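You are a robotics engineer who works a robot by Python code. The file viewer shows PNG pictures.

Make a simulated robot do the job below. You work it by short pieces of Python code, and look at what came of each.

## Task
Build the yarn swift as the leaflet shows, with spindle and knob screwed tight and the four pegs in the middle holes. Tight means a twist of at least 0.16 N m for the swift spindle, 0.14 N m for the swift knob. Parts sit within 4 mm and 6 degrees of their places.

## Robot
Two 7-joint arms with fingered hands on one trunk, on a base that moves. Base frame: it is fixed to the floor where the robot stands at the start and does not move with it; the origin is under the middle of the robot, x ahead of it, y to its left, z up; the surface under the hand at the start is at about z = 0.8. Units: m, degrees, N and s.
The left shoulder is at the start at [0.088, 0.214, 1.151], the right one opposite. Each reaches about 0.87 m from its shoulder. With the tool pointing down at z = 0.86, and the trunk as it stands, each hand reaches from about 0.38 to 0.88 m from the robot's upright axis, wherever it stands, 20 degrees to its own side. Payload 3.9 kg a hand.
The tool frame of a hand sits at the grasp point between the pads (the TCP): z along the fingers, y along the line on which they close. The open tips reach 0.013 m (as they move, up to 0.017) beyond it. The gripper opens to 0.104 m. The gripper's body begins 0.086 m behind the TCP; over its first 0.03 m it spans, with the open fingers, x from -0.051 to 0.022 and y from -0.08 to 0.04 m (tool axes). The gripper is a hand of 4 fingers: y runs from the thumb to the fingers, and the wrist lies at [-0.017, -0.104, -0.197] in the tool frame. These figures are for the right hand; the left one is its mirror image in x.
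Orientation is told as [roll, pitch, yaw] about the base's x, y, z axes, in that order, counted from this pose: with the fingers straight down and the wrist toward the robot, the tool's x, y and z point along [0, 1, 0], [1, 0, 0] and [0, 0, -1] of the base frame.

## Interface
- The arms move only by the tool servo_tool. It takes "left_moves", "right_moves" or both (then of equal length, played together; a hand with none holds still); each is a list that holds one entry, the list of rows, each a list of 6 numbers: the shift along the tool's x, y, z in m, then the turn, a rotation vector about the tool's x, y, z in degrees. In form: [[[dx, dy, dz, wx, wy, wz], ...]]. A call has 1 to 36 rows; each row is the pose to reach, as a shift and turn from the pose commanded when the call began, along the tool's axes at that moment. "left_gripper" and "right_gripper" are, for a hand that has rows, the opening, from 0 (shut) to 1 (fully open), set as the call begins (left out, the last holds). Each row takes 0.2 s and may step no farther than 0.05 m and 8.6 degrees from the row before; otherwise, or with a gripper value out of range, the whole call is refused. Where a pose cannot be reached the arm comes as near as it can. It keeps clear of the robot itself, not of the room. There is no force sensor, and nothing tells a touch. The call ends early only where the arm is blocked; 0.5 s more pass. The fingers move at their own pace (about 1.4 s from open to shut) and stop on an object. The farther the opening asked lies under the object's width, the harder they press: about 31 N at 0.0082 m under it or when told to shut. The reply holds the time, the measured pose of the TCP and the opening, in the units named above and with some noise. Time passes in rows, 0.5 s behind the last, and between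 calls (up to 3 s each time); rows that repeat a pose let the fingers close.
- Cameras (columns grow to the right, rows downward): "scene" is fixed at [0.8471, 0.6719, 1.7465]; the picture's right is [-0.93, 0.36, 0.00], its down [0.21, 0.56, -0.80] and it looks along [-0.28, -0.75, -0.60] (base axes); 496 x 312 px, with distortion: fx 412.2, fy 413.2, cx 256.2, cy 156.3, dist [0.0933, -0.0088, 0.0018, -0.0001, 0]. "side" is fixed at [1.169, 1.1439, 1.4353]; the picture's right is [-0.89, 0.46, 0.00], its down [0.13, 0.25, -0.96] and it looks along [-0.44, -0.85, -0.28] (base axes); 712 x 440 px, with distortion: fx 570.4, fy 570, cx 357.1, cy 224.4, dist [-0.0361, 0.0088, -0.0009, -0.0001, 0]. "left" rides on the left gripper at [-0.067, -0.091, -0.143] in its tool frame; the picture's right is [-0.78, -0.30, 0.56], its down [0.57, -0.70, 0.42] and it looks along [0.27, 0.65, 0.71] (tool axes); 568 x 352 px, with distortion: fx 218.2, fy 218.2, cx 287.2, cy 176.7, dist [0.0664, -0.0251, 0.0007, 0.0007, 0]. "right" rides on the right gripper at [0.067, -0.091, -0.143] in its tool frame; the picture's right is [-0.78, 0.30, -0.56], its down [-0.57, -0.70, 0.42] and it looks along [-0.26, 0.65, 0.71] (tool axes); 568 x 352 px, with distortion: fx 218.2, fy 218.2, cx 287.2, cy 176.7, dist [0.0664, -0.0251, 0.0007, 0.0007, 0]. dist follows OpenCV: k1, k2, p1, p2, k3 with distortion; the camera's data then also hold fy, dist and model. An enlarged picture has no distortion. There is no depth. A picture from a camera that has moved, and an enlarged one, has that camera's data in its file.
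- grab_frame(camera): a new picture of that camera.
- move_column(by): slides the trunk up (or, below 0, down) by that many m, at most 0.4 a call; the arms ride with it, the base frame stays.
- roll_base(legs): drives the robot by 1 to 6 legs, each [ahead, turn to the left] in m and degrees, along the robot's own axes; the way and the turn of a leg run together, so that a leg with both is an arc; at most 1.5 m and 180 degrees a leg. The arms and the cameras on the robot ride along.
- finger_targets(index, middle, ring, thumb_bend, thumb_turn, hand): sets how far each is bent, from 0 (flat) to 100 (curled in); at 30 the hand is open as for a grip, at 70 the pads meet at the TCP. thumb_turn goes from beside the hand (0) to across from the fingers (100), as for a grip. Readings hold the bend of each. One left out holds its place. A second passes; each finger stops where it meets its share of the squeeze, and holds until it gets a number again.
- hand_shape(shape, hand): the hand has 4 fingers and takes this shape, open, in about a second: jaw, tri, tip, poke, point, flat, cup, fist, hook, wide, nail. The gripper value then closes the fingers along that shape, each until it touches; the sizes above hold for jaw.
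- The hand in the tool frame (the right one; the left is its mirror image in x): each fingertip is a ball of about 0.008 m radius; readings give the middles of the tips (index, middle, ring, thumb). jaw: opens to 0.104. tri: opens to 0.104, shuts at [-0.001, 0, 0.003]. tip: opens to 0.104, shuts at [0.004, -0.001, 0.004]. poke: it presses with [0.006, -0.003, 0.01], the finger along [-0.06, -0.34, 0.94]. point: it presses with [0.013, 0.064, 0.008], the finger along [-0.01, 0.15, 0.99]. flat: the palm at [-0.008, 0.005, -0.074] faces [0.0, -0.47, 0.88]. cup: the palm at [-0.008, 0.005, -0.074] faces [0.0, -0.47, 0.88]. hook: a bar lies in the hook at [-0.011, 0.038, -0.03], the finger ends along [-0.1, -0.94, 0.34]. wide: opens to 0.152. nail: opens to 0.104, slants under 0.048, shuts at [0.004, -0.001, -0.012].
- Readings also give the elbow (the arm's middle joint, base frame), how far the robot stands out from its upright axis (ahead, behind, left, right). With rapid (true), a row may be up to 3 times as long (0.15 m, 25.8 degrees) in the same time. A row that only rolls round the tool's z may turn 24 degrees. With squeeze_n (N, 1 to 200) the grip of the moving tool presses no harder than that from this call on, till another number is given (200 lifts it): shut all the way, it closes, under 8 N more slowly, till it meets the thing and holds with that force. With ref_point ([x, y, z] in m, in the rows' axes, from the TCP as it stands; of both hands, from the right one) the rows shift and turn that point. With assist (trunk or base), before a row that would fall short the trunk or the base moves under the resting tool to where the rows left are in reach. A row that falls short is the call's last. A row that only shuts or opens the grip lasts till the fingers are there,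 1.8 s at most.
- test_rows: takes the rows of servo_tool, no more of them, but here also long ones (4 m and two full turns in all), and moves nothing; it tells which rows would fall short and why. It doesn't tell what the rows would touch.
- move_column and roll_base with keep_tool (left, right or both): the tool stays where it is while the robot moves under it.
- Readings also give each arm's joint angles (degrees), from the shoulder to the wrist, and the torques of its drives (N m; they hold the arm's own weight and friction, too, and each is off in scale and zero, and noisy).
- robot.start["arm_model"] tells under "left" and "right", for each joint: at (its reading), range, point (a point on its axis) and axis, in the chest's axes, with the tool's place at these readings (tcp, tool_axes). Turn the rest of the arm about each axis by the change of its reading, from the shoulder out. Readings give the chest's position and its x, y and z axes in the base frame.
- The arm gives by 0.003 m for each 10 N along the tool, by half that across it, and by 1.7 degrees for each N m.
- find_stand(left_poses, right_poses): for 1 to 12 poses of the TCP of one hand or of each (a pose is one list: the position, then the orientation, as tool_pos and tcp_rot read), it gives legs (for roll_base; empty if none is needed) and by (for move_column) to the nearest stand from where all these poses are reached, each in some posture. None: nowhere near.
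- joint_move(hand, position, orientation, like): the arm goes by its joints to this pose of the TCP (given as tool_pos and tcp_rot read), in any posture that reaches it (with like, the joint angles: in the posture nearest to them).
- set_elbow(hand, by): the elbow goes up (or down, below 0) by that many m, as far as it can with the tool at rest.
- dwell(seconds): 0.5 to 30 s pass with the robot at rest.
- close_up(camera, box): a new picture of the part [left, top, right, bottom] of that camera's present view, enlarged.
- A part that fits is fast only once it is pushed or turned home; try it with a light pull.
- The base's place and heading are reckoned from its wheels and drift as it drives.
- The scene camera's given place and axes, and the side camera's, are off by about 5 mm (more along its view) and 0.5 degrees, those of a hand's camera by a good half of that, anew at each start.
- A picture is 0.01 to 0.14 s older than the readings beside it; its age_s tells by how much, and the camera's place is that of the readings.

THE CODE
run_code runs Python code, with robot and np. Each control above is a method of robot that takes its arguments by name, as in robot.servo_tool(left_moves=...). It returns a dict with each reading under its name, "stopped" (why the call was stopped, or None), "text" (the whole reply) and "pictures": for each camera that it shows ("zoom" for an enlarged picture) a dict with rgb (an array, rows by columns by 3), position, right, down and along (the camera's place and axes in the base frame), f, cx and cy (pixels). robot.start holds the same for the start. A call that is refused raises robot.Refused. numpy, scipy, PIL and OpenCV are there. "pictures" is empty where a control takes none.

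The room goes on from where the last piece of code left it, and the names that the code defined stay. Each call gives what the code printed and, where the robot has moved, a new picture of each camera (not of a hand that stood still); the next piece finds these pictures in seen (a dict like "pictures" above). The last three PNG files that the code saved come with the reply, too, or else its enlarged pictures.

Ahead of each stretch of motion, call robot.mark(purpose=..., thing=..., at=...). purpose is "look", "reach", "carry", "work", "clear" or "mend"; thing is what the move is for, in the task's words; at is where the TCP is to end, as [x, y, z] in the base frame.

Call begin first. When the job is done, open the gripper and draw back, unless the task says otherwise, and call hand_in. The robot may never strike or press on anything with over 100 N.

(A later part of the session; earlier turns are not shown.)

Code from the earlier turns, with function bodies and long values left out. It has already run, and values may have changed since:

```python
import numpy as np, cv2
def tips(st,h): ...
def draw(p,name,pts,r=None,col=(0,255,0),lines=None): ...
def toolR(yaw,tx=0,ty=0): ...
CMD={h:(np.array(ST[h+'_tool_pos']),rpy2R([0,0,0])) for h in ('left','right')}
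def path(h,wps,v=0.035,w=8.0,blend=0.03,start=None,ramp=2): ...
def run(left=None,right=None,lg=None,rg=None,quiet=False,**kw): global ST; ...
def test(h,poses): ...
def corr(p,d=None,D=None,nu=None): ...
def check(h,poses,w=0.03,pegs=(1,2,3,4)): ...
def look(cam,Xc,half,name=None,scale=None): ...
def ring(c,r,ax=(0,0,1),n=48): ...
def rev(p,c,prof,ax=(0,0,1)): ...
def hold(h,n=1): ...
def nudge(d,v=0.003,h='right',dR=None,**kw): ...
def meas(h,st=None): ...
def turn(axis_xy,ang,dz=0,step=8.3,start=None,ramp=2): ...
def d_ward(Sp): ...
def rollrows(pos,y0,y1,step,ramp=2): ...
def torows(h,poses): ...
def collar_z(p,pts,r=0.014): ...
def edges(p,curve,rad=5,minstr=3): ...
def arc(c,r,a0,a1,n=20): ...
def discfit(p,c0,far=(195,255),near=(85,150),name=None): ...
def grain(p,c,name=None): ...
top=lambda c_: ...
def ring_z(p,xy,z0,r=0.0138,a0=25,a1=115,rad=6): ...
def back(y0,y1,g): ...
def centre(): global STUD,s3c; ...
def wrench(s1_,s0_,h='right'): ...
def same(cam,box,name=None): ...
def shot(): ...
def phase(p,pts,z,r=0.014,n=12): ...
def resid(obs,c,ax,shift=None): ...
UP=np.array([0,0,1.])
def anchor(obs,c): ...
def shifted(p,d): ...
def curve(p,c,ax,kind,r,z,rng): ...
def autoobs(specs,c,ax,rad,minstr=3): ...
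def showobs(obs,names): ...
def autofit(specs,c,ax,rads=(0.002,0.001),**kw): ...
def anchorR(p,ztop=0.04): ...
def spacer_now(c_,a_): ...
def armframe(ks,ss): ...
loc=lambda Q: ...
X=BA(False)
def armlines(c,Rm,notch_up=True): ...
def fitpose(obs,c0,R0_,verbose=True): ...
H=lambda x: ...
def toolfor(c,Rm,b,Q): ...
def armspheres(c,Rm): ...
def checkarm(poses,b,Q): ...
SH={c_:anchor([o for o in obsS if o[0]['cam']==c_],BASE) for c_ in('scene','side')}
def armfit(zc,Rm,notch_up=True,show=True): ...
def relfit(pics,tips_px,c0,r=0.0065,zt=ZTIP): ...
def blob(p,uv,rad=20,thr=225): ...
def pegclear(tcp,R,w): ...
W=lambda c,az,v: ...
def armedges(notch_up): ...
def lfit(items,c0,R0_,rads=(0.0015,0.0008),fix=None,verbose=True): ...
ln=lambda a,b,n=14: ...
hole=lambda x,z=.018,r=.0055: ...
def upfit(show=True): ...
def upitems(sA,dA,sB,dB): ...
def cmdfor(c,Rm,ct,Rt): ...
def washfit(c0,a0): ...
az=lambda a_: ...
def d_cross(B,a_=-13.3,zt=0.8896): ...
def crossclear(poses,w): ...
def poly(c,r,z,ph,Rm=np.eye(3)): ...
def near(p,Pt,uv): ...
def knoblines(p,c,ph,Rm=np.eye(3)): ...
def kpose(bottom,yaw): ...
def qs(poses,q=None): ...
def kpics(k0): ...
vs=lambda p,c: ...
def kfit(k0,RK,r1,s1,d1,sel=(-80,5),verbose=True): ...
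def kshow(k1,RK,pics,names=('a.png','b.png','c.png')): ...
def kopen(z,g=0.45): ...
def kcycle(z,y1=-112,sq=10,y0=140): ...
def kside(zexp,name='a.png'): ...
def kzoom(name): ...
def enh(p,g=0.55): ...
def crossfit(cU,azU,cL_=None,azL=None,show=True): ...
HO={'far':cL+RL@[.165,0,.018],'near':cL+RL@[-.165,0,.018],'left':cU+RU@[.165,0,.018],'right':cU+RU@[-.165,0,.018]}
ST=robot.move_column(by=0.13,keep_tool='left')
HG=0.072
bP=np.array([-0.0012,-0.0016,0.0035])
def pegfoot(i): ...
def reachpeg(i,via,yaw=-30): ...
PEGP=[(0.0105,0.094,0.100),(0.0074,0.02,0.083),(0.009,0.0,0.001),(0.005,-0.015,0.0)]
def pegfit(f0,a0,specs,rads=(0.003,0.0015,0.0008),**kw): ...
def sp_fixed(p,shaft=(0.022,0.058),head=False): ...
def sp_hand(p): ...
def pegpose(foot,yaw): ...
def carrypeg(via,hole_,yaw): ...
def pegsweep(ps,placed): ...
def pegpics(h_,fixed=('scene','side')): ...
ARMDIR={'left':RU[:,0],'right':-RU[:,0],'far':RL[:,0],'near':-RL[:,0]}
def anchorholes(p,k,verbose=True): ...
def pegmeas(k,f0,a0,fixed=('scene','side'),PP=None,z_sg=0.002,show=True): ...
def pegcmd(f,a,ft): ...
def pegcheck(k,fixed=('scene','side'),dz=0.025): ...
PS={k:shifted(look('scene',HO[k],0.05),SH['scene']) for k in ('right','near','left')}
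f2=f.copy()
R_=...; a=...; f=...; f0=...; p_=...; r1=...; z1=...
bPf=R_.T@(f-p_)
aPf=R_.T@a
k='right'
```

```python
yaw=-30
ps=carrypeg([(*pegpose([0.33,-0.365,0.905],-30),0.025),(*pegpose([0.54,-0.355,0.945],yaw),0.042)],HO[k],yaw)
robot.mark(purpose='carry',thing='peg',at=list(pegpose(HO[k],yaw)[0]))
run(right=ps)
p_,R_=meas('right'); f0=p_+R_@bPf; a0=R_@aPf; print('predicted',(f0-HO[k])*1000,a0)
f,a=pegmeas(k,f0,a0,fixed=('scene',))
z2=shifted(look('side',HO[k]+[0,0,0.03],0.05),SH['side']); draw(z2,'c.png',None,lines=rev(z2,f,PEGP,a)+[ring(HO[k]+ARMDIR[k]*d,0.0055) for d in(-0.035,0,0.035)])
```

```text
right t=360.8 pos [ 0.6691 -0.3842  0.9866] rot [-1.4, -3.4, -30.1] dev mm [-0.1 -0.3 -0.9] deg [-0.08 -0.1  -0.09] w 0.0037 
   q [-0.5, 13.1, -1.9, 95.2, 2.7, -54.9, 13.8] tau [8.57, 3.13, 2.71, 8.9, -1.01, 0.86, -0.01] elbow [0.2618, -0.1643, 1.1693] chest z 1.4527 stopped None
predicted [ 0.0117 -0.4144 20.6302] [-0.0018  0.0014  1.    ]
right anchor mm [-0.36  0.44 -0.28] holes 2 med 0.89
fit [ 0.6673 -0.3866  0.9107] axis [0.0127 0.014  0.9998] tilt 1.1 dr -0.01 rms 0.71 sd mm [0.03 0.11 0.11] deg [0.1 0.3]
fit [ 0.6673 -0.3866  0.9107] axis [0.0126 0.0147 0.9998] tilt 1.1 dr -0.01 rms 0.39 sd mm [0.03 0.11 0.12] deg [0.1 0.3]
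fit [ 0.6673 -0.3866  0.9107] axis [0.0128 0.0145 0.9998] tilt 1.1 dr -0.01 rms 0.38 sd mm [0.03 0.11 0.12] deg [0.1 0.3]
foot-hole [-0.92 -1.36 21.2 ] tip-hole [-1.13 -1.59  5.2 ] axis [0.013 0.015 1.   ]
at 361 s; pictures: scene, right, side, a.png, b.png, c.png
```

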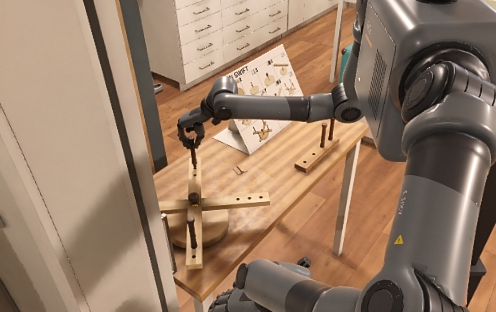

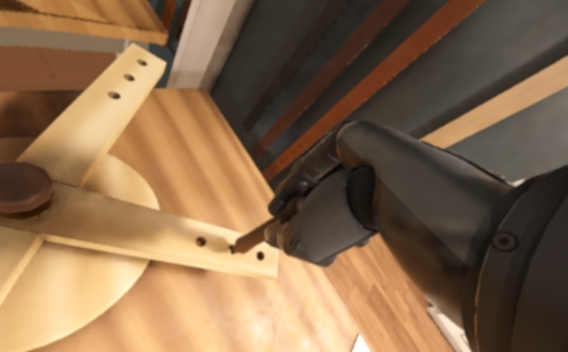

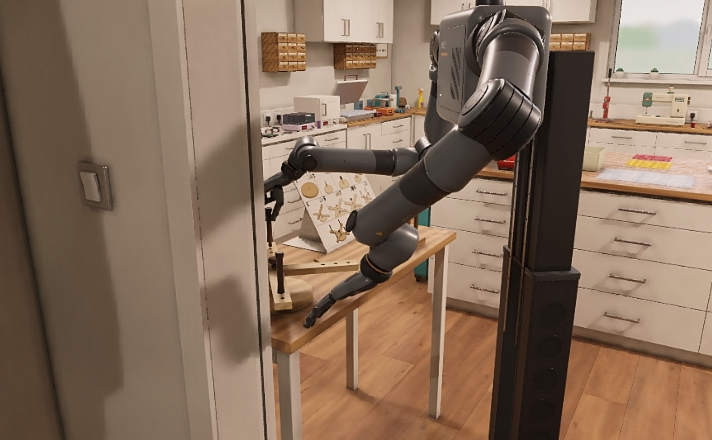

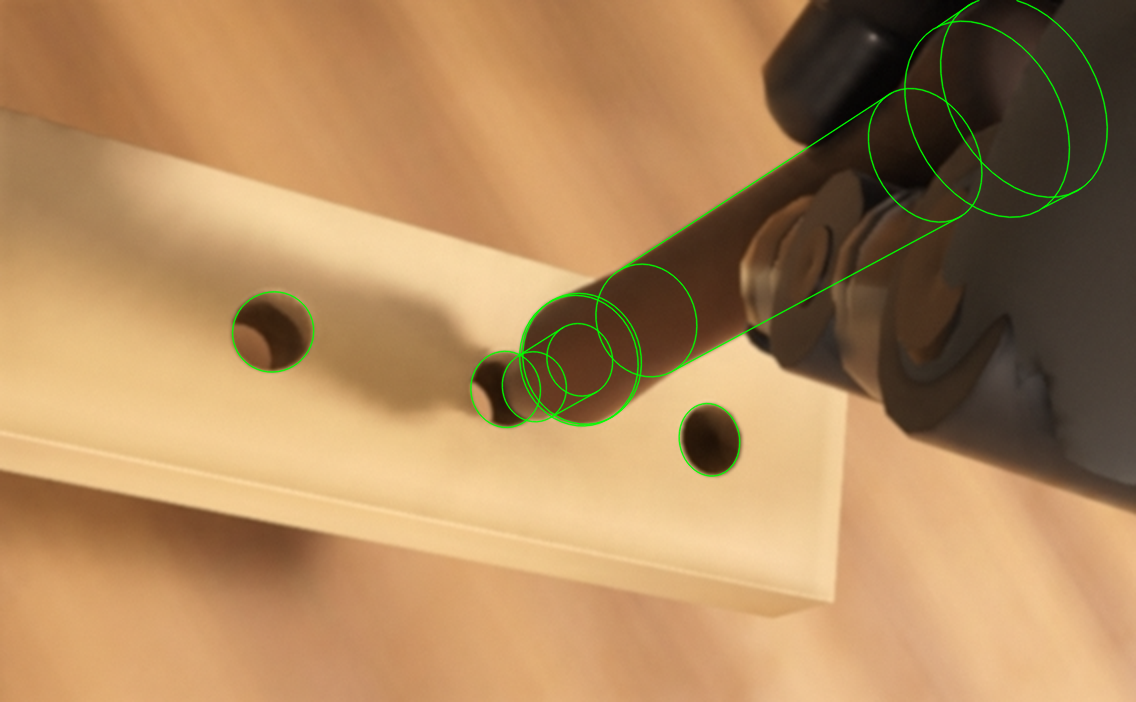

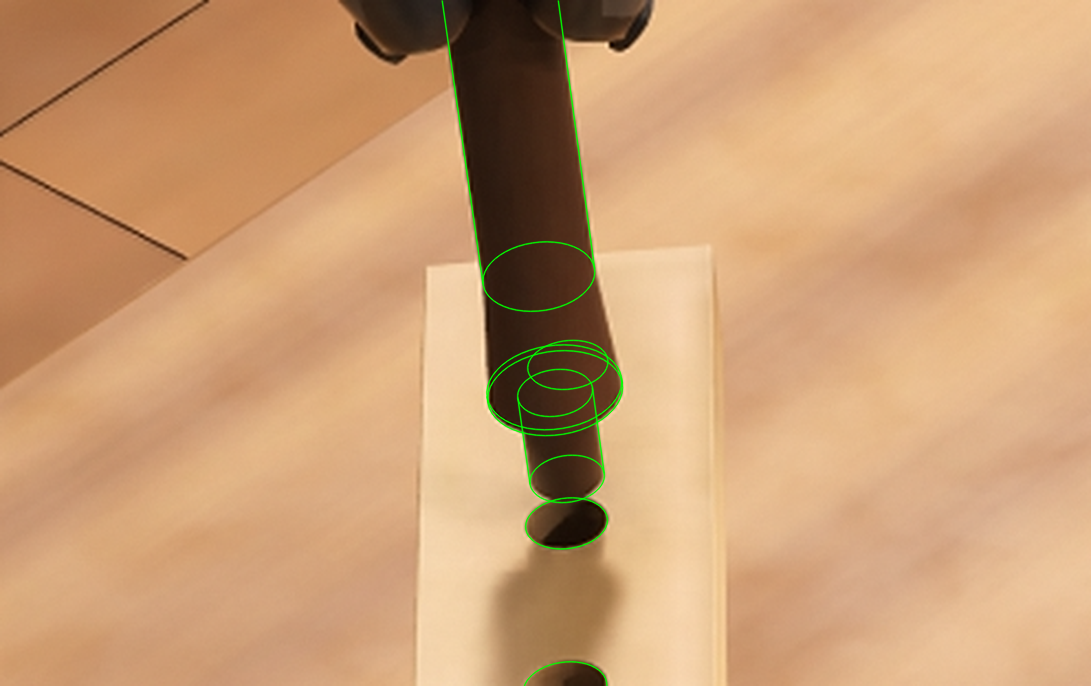

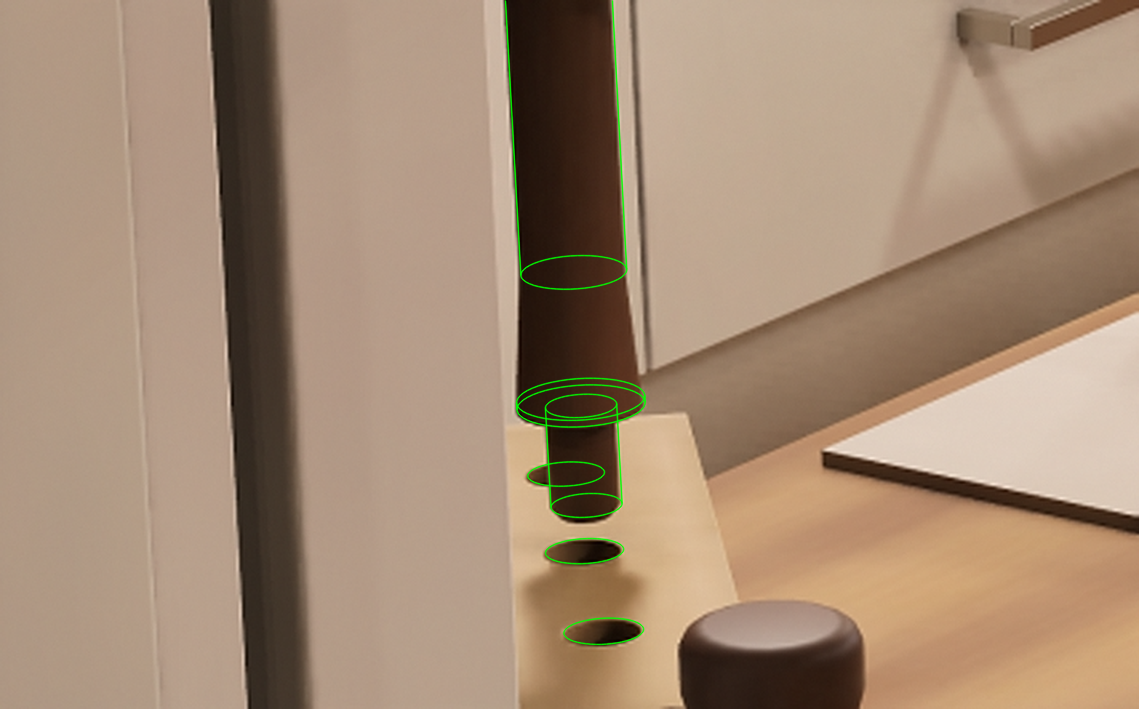

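```python
print(ST['right_fingertips'],ST['right_bend'])
s0=ST
t1=pegcmd(f,a,HO[k]+[0,-0.0002,0.0185]); t2=pegcmd(f,a,HO[k]+[0,-0.0002,0.009])
run(right=path('right',[(*t1,0.002),(*t2,0.0035)],ramp=1))
print(wrench(ST,s0),ST['right_fingertips'])
PP=pegcheck(k,dz=0.015)
```

```text
[[0.0069, 0.0079, 0.0041], [-0.0114, 0.0085, 0.0042], [-0.0305, -0.0051, -0.0646], [-0.0003, -0.0122, 0.003]] [70.0, 70.0, 100.0, 67.0, 100.0]
right t=362.3 pos [ 0.6703 -0.3858  0.9747] rot [-0.1, -3.4, -30.2] dev mm [ 1.2 -2.  -0.6] deg [ 0.22 -0.02 -0.11] w 0.0037 
   q [-0.3, 13.1, -1.5, 93.1, 4.3, -52.7, 13.3] tau [8.5, 4.05, 2.97, 8.27, -0.92, 0.85, -0.01] elbow [0.2611, -0.1637, 1.1715] chest z 1.4526 stopped None
(array([ 0.8, -1.5, -1.6]), array([ 0.09, -0.  ,  0.03]), array([1.29, 0.12])) [[0.0069, 0.0079, 0.0041], [-0.0114, 0.0085, 0.0042], [-0.0305, -0.0051, -0.0646], [-0.0003, -0.0122, 0.003]]
at 362 s; pictures: scene, right, side, a.png, b.png, c.png
```

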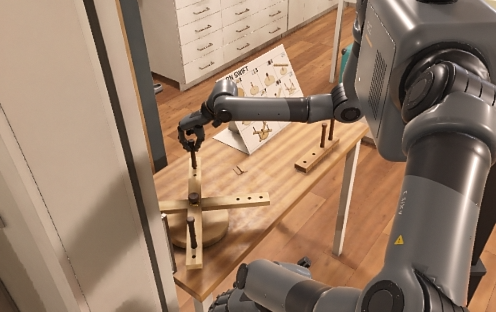

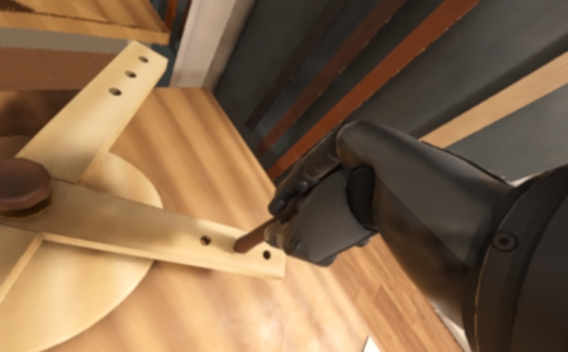

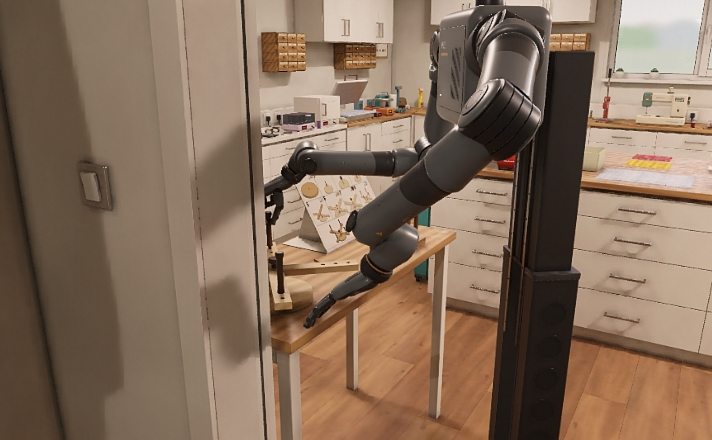

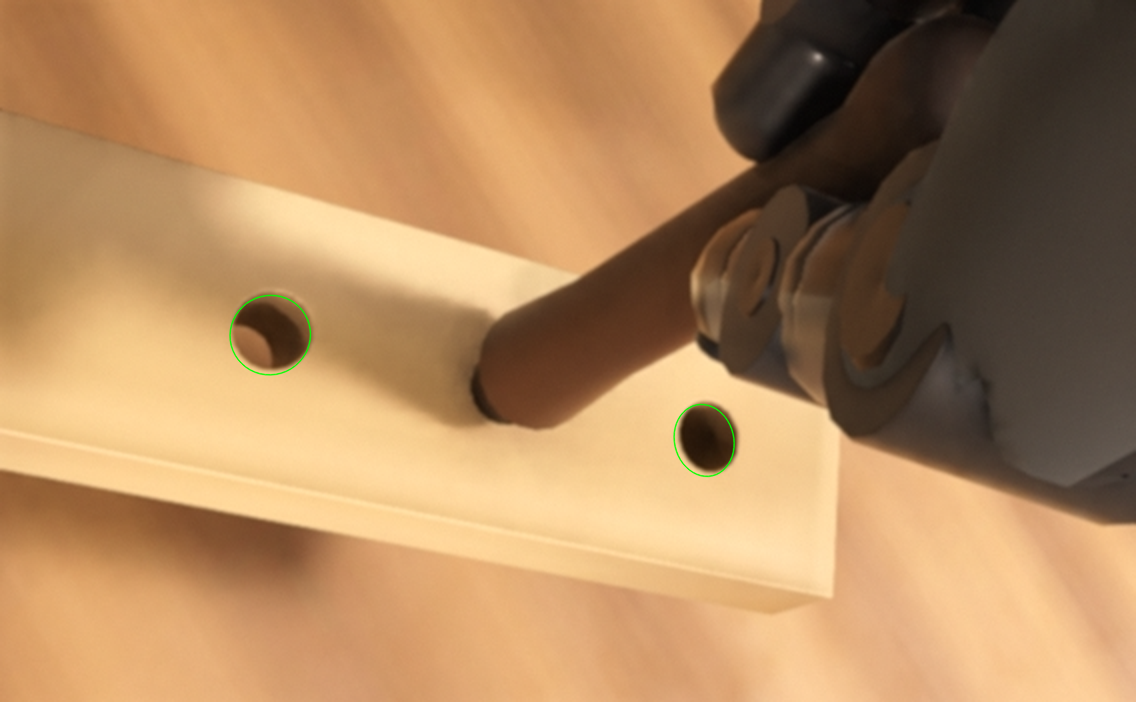

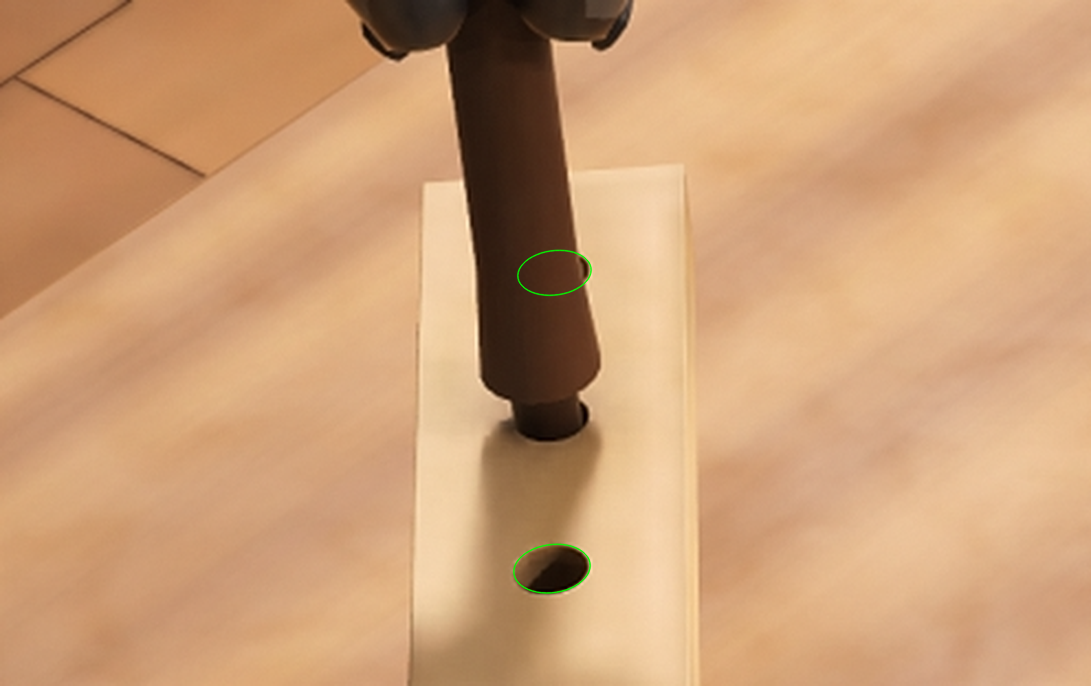

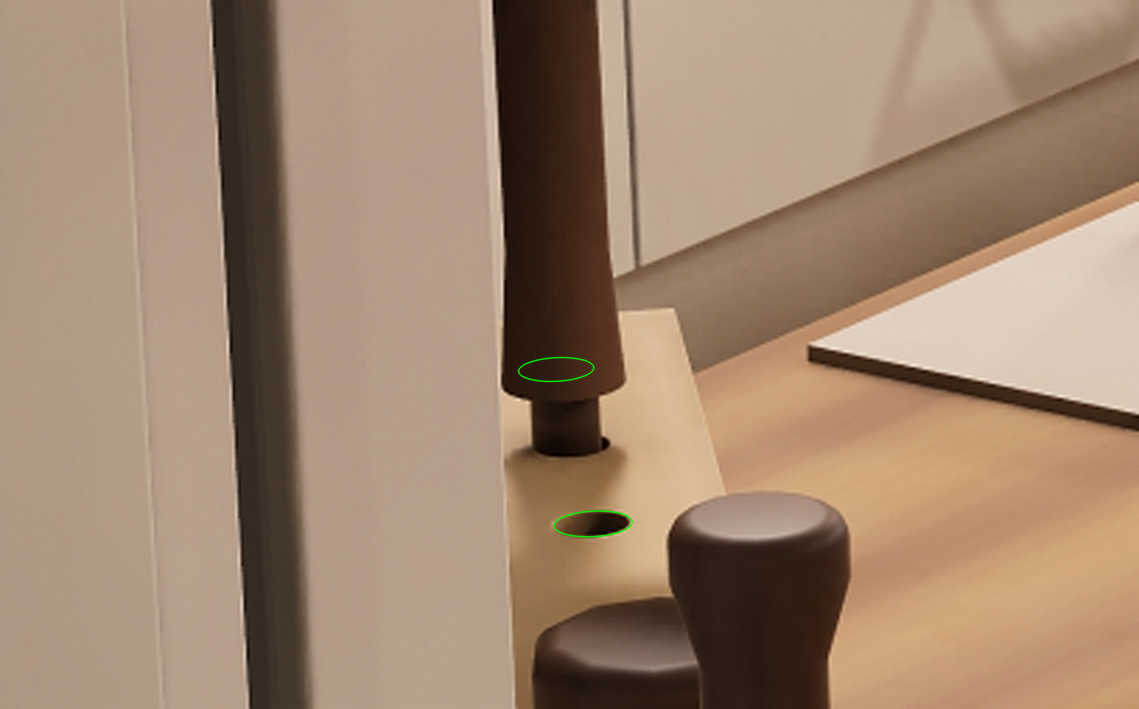

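```python
nudge([-0.0006,0.0003,-0.0098],v=0.004)
print(wrench(ST,s0))
PP=pegcheck(k,dz=0.015)
rf=corr(look('right',HO['far'],0.06)); rf['position']=rf['position']+(anchorholes(PP['right'],k)['position']-PP['right']['position'])
draw(rf,'a.png',None,lines=[ring(HO['far']+ARMDIR['far']*d,0.0055) for d in(-0.035,0,0.035)])
```

```text
right t=363.5 pos [ 0.6688 -0.3829  0.9641] rot [-0.2, -3.5, -30.1] dev mm [ 0.3  0.7 -1.4] deg [ 0.1  -0.01 -0.06] w 0.0036 
   q [-0.6, 12.6, -1.8, 91.7, 3.7, -51.1, 13.5] tau [8.86, 3.53, 2.18, 7.84, -0.99, 0.82, 0.13] elbow [0.2627, -0.1611, 1.1723] chest z 1.4526 stopped None
(array([ 2. , -1.1, -2.5]), array([-0.01,  0.1 , -0.22]), array([1.33, 0.12]))
right anchor mm [ 0.96 -0.74  0.61] holes 2 med 0.76
at 364 s; pictures: scene, right, side, b.png, c.png, a.png
```

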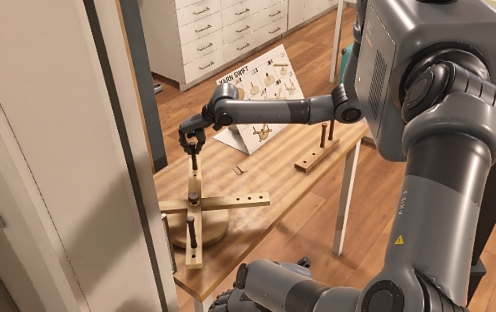

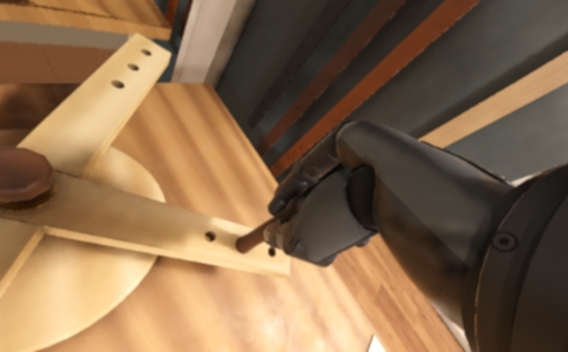

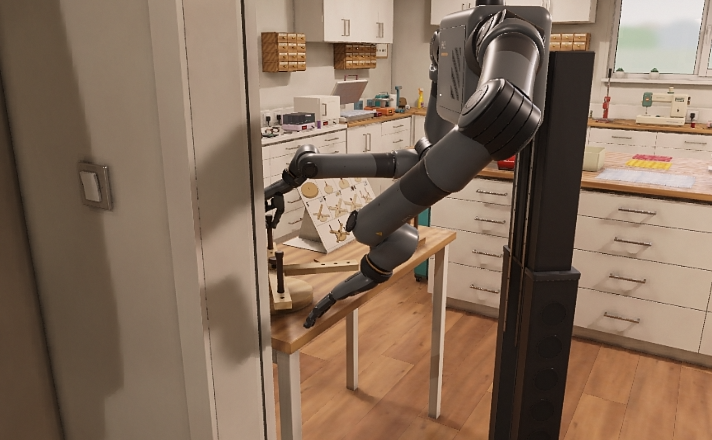

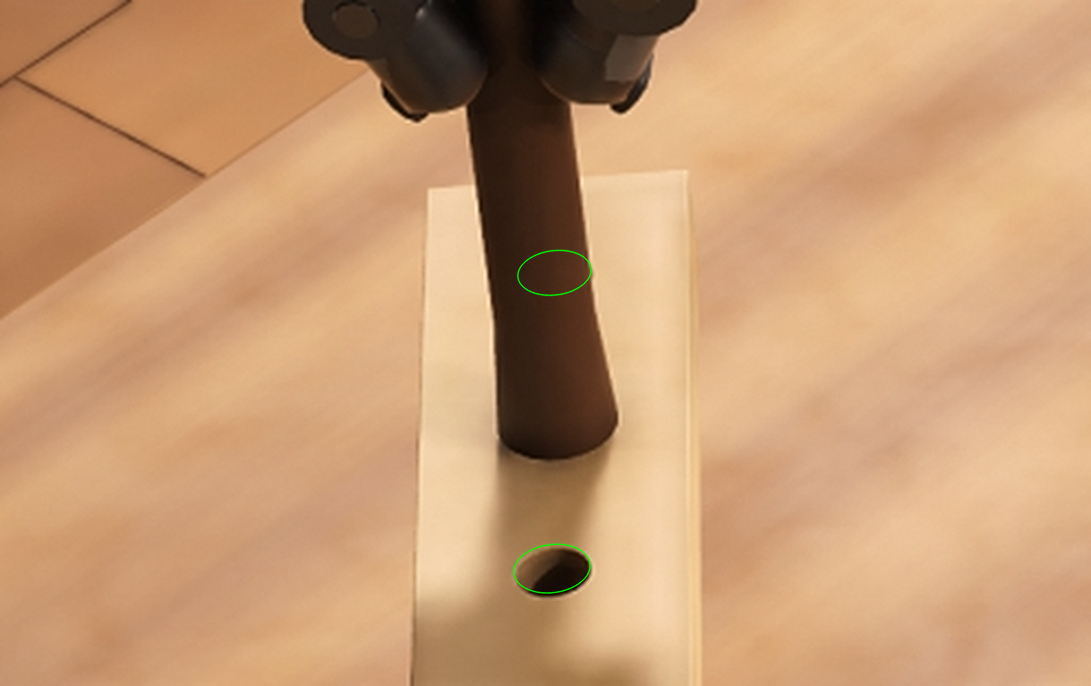

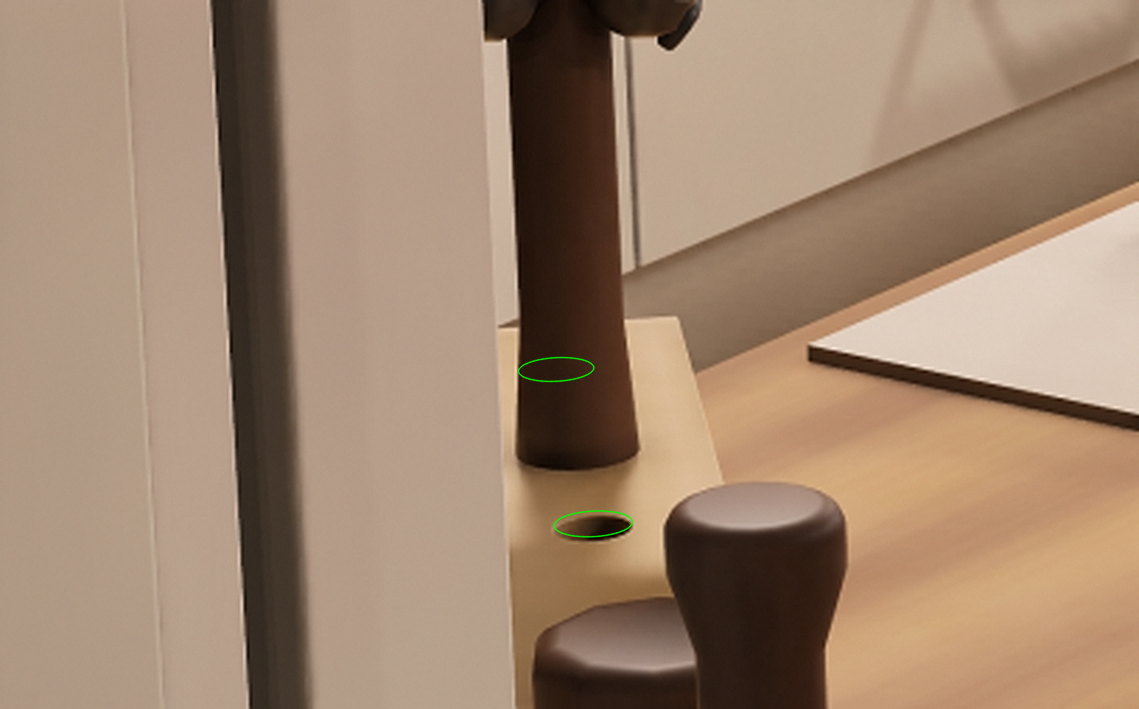

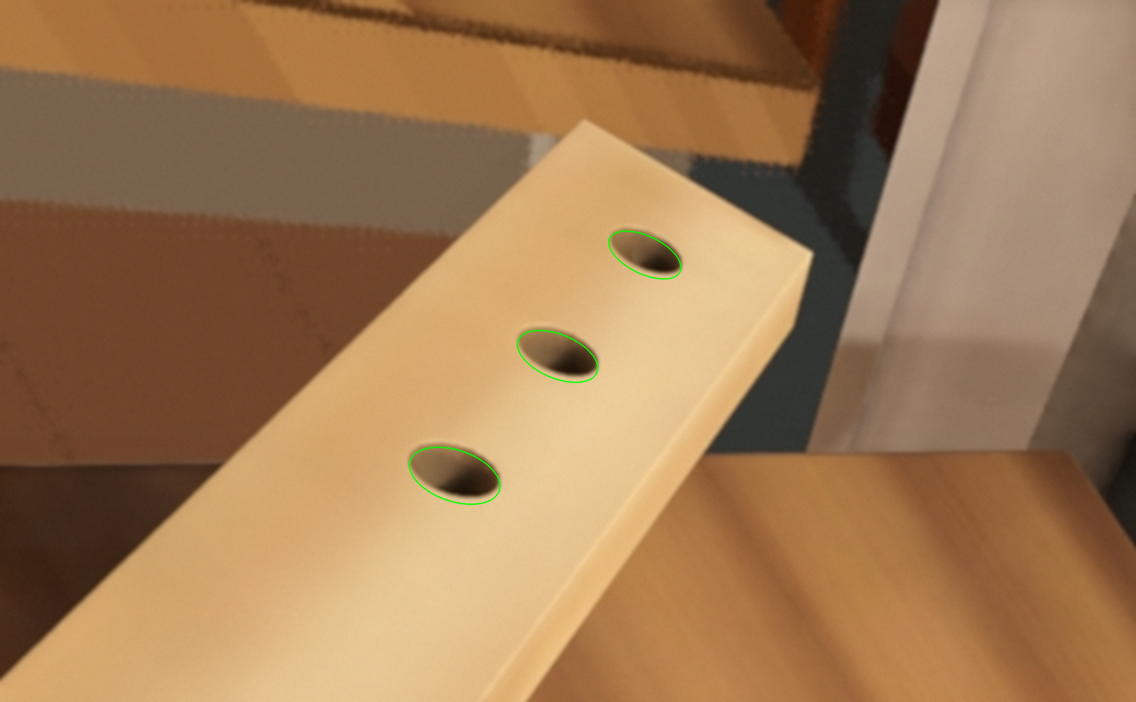

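```python
robot.mark(purpose='clear',thing='peg',at=list(CMD['right'][0]))
run(right=hold('right'),rg=0.37)
print(tips(ST,'right'))
PP=pegcheck(k,dz=0.04)
pc,Rc=CMD['right']
via=[(pc+[0,0,0.035],Rc,0.014),(pc+[-0.002,0,0.066],Rc,0.02),(np.array([0.56,-0.375,1.035]),toolR(-30,-1.5),0.04),(np.array([0.36,-0.385,1.0]),toolR(-30,-1.5),0.045)]
for yaw in (-30,-20):
    ps,tp_,Rp=reachpeg(3,via,yaw=yaw)
    print(yaw); check('right',ps[:-7],0.04,(3,4)); check('right',ps,0.04,(4,)); Q=qs(ps); print(Q[::4].round(0),Q[-1].round()); test('right',ps)
for p,R in ps[:8]:
    T=p+np.array(ST['right_fingertips'])@R.T
    print(p.round(3), (np.linalg.norm(T[:,:2]-HO[k][:2],axis=1)).round(3), (T[:,2]-0.008-0.992).round(3))
```

```text
right t=365.2 pos [ 0.669  -0.3828  0.9639] rot [-0.2, -3.4, -30.1] dev mm [ 0.5  0.8 -1.6] deg [ 0.15  0.03 -0.06] w 0.0396 
   q [-0.5, 12.6, -1.8, 91.7, 3.7, -51.1, 13.5] tau [8.96, 3.91, 2.53, 8.61, -0.94, 0.86, 0.06] elbow [0.2627, -0.1611, 1.1723] chest z 1.4526 stopped None
[[ 0.6975 -0.3881  0.9615]
 [ 0.687  -0.4054  0.9613]
 [ 0.6455 -0.4027  1.0171]
 [ 0.6458 -0.3686  0.9599]]
-30
rows 18 min clearance leaflet/pegs/wardrobe [0.153 0.028 0.153] at rows [10 17  0] ik err 0.0001 q end [-53.  12.  39. 111.  72. -50. -50.]
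rows 25 min clearance leaflet/pegs/wardrobe [0.153 0.029 0.153] at rows [10 24  0] ik err 0.0001 q end [-42.   8.  44.  98.  71. -53. -63.]
[[ -1.  13.  -2.  92.   4. -52.  14.   0.]
 [ -2.  16.  -1. 103.   6. -61.  14.   0.]
 [-25.  18.   5. 122.  16. -60.   8.   0.]
 [-50.  19.  18. 126.  38. -45. -11.   0.]
 [-55.  14.  36. 115.  70. -48. -45.   0.]
 [-47.   9.  42. 104.  72. -53. -58.   0.]
 [-42.   8.  44.  98.  71. -53. -63.   0.]] [-42.   8.  44.  98.  71. -53. -63.   0.]
every row is in reach
right fingertips at the last pose, as now bent (base frame): [[0.199, -0.426, 0.895], [0.189, -0.444, 0.895], [0.149, -0.442, 0.952], [0.147, -0.406, 0.894]]
-20
rows 18 min clearance leaflet/pegs/wardrobe [0.153 0.027 0.153] at rows [10 17  0] ik err 0.0001 q end [-53.  17.  39. 108.  80. -55. -61.]
rows 25 min clearance leaflet/pegs/wardrobe [0.153 0.024 0.153] at rows [10 24  0] ik err 0.0001 q end [-42.  12.  44.  94.  76. -59. -73.]
[[ -1.  13.  -2.  92.   4. -52.  14.   0.]
 [ -2.  16.  -1. 103.   6. -61.  14.   0.]
 [-25.  18.   5. 122.  16. -60.   8.   0.]
 [-50.  20.  18. 126.  40. -45. -12.   0.]
 [-55.  18.  36. 112.  78. -52. -55.   0.]
 [-47.  14.  42. 101.  79. -58. -68.   0.]
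 [-42.  12.  44.  94.  76. -59. -73.   0.]] [-42.  12.  44.  94.  76. -59. -73.   0.]
every row is in reach
right fingertips at the last pose, as now bent (base frame): [[0.2, -0.421, 0.895], [0.193, -0.44, 0.895], [0.153, -0.445, 0.952], [0.145, -0.411, 0.894]]
[ 0.669 -0.384  0.969] [0.028 0.028 0.03  0.028] [-0.033 -0.034  0.022 -0.035]
[ 0.669 -0.384  0.979] [0.028 0.028 0.03  0.028] [-0.024 -0.024  0.032 -0.025]
[ 0.668 -0.384  0.993] [0.028 0.028 0.03  0.028] [-0.01  -0.01   0.046 -0.011]
[ 0.668 -0.384  1.009] [0.028 0.027 0.031 0.029] [0.006 0.006 0.062 0.005]
[ 0.661 -0.383  1.024] [0.021 0.023 0.036 0.035] [0.022 0.022 0.078 0.02 ]
[ 0.636 -0.381  1.032] [0.005 0.024 0.058 0.059] [0.029 0.029 0.085 0.028]
[ 0.598 -0.378  1.034] [0.042 0.055 0.094 0.096] [0.031 0.03  0.087 0.03 ]
[ 0.559 -0.376  1.033] [0.082 0.093 0.133 0.135] [0.029 0.029 0.086 0.029]
at 365 s; pictures: scene, right, side, a.png, b.png, c.png
```

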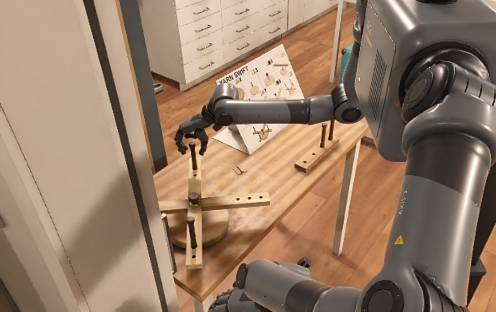

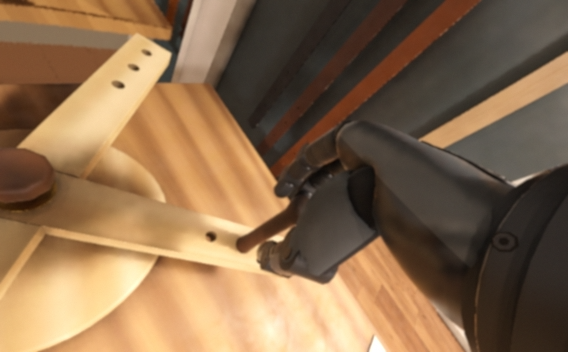

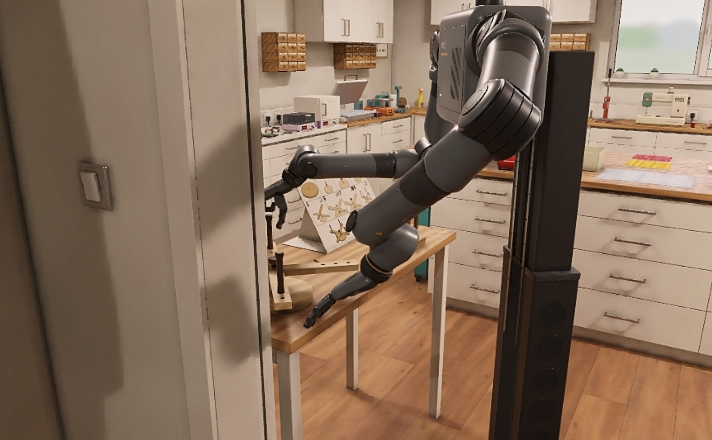

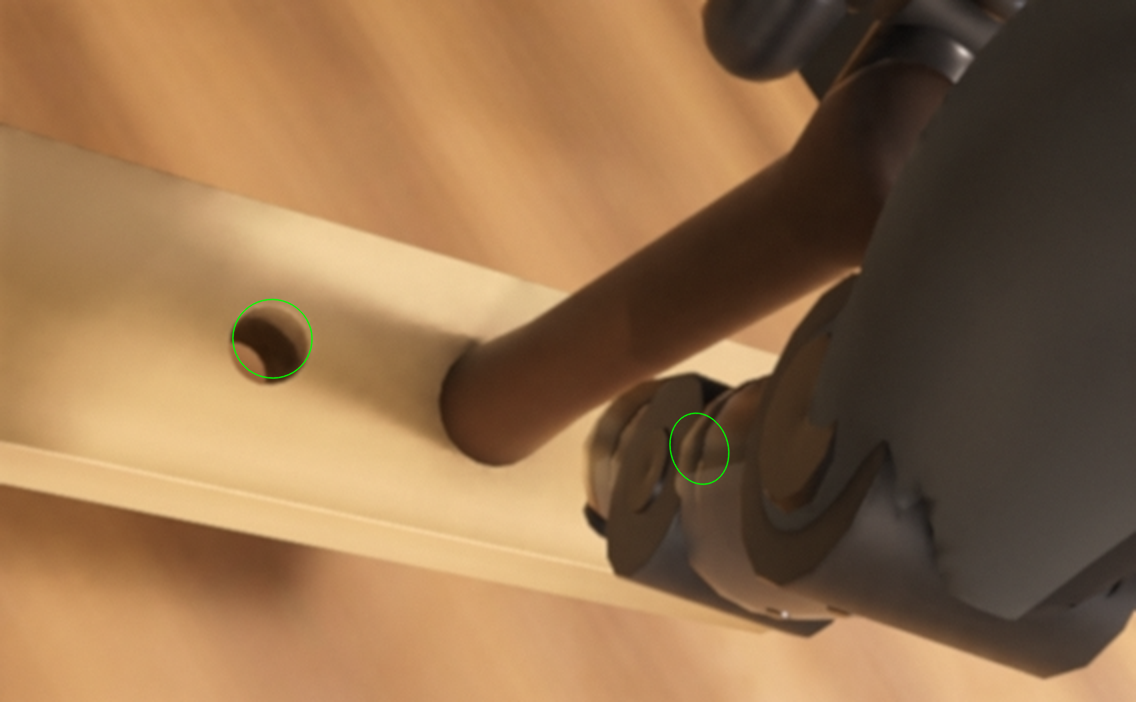

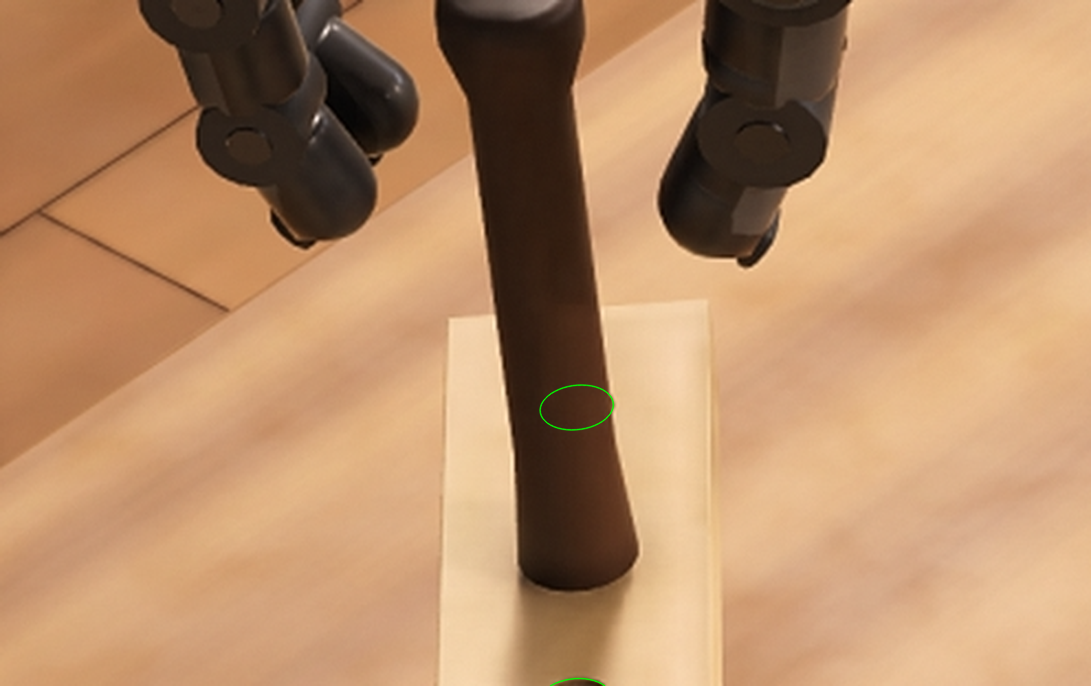

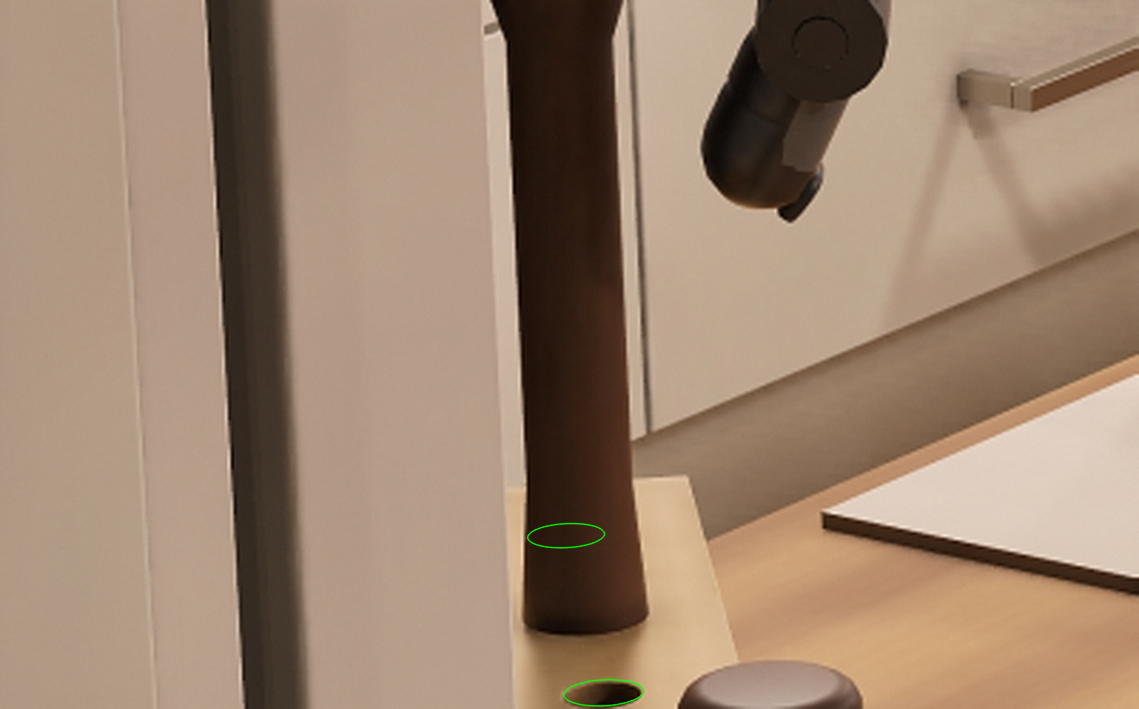

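```python
for i in (3,4): X['peg%d'%i]=np.array(X['peg%d'%i],float); X['peg%d'%i][:2]+=[-0.0007,-0.0005]
ps,tp_,Rp=reachpeg(3,via,yaw=-30)
robot.mark(purpose='reach',thing='peg',at=list(tp_))
run(right=ps,rg=0.37,squeeze_n=18)
def rackfit(i):
    f0=pegfoot(i)-[0,0,0.001]
    r1=corr(look('right',f0+[0,0,0.04],0.07)); z1=shifted(look('scene',f0+[0,0,0.05],0.08),SH['scene'])
    f,a,ob=pegfit(f0,UP,sp_fixed(z1)+sp_hand(r1),tilt_sg=0.01,z_sg=0.0005)
    p_,R_=meas('right'); print(f,a,'in tool',R_.T@(f+a*HG-p_),'want',bP)
    for p,n in zip((r1,z1),('a.png','b.png')): draw(p,n,None,lines=rev(p,f,PEGP,a))
    return f
f3=rackfit(3)
```

```text
right t=370.6 pos [ 0.1707 -0.4215  0.8974] rot [-0.3, -1.5, -30.3] dev mm [-0.3  0.4 -0.6] deg [-0.19  0.08 -0.27] w 0.0397 
   q [-48.2, 13.7, 36.2, 97.9, 76.6, -45.4, -60.6] tau [-5.89, 6.38, 6.19, 5.49, -0.3, 0.46, 0.04] elbow [0.0358, -0.0696, 1.2563] chest z 1.453 stopped None
fit [ 0.1695 -0.4212  0.8219] axis [-0.0079 -0.0038  1.    ] tilt 0.5 dr -0.01 rms 1.60 sd mm [0.08 0.13 0.16] deg [0.2 0.3]
fit [ 0.1697 -0.4213  0.8219] axis [-0.0115  0.0036  0.9999] tilt 0.7 dr -0.01 rms 1.05 sd mm [0.08 0.13 0.16] deg [0.2 0.3]
fit [ 0.1696 -0.4212  0.8217] axis [-0.0067  0.0038  1.    ] tilt 0.4 dr -0.01 rms 0.83 sd mm [0.09 0.14 0.16] deg [0.2 0.3]
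[ 0.1696 -0.4212  0.8217] [-0.0067  0.0038  1.    ] in tool [-0.0002 -0.0018  0.0036] want [-0.0012 -0.0016  0.0035]
at 371 s; pictures: scene, right, side, a.png, b.png
```

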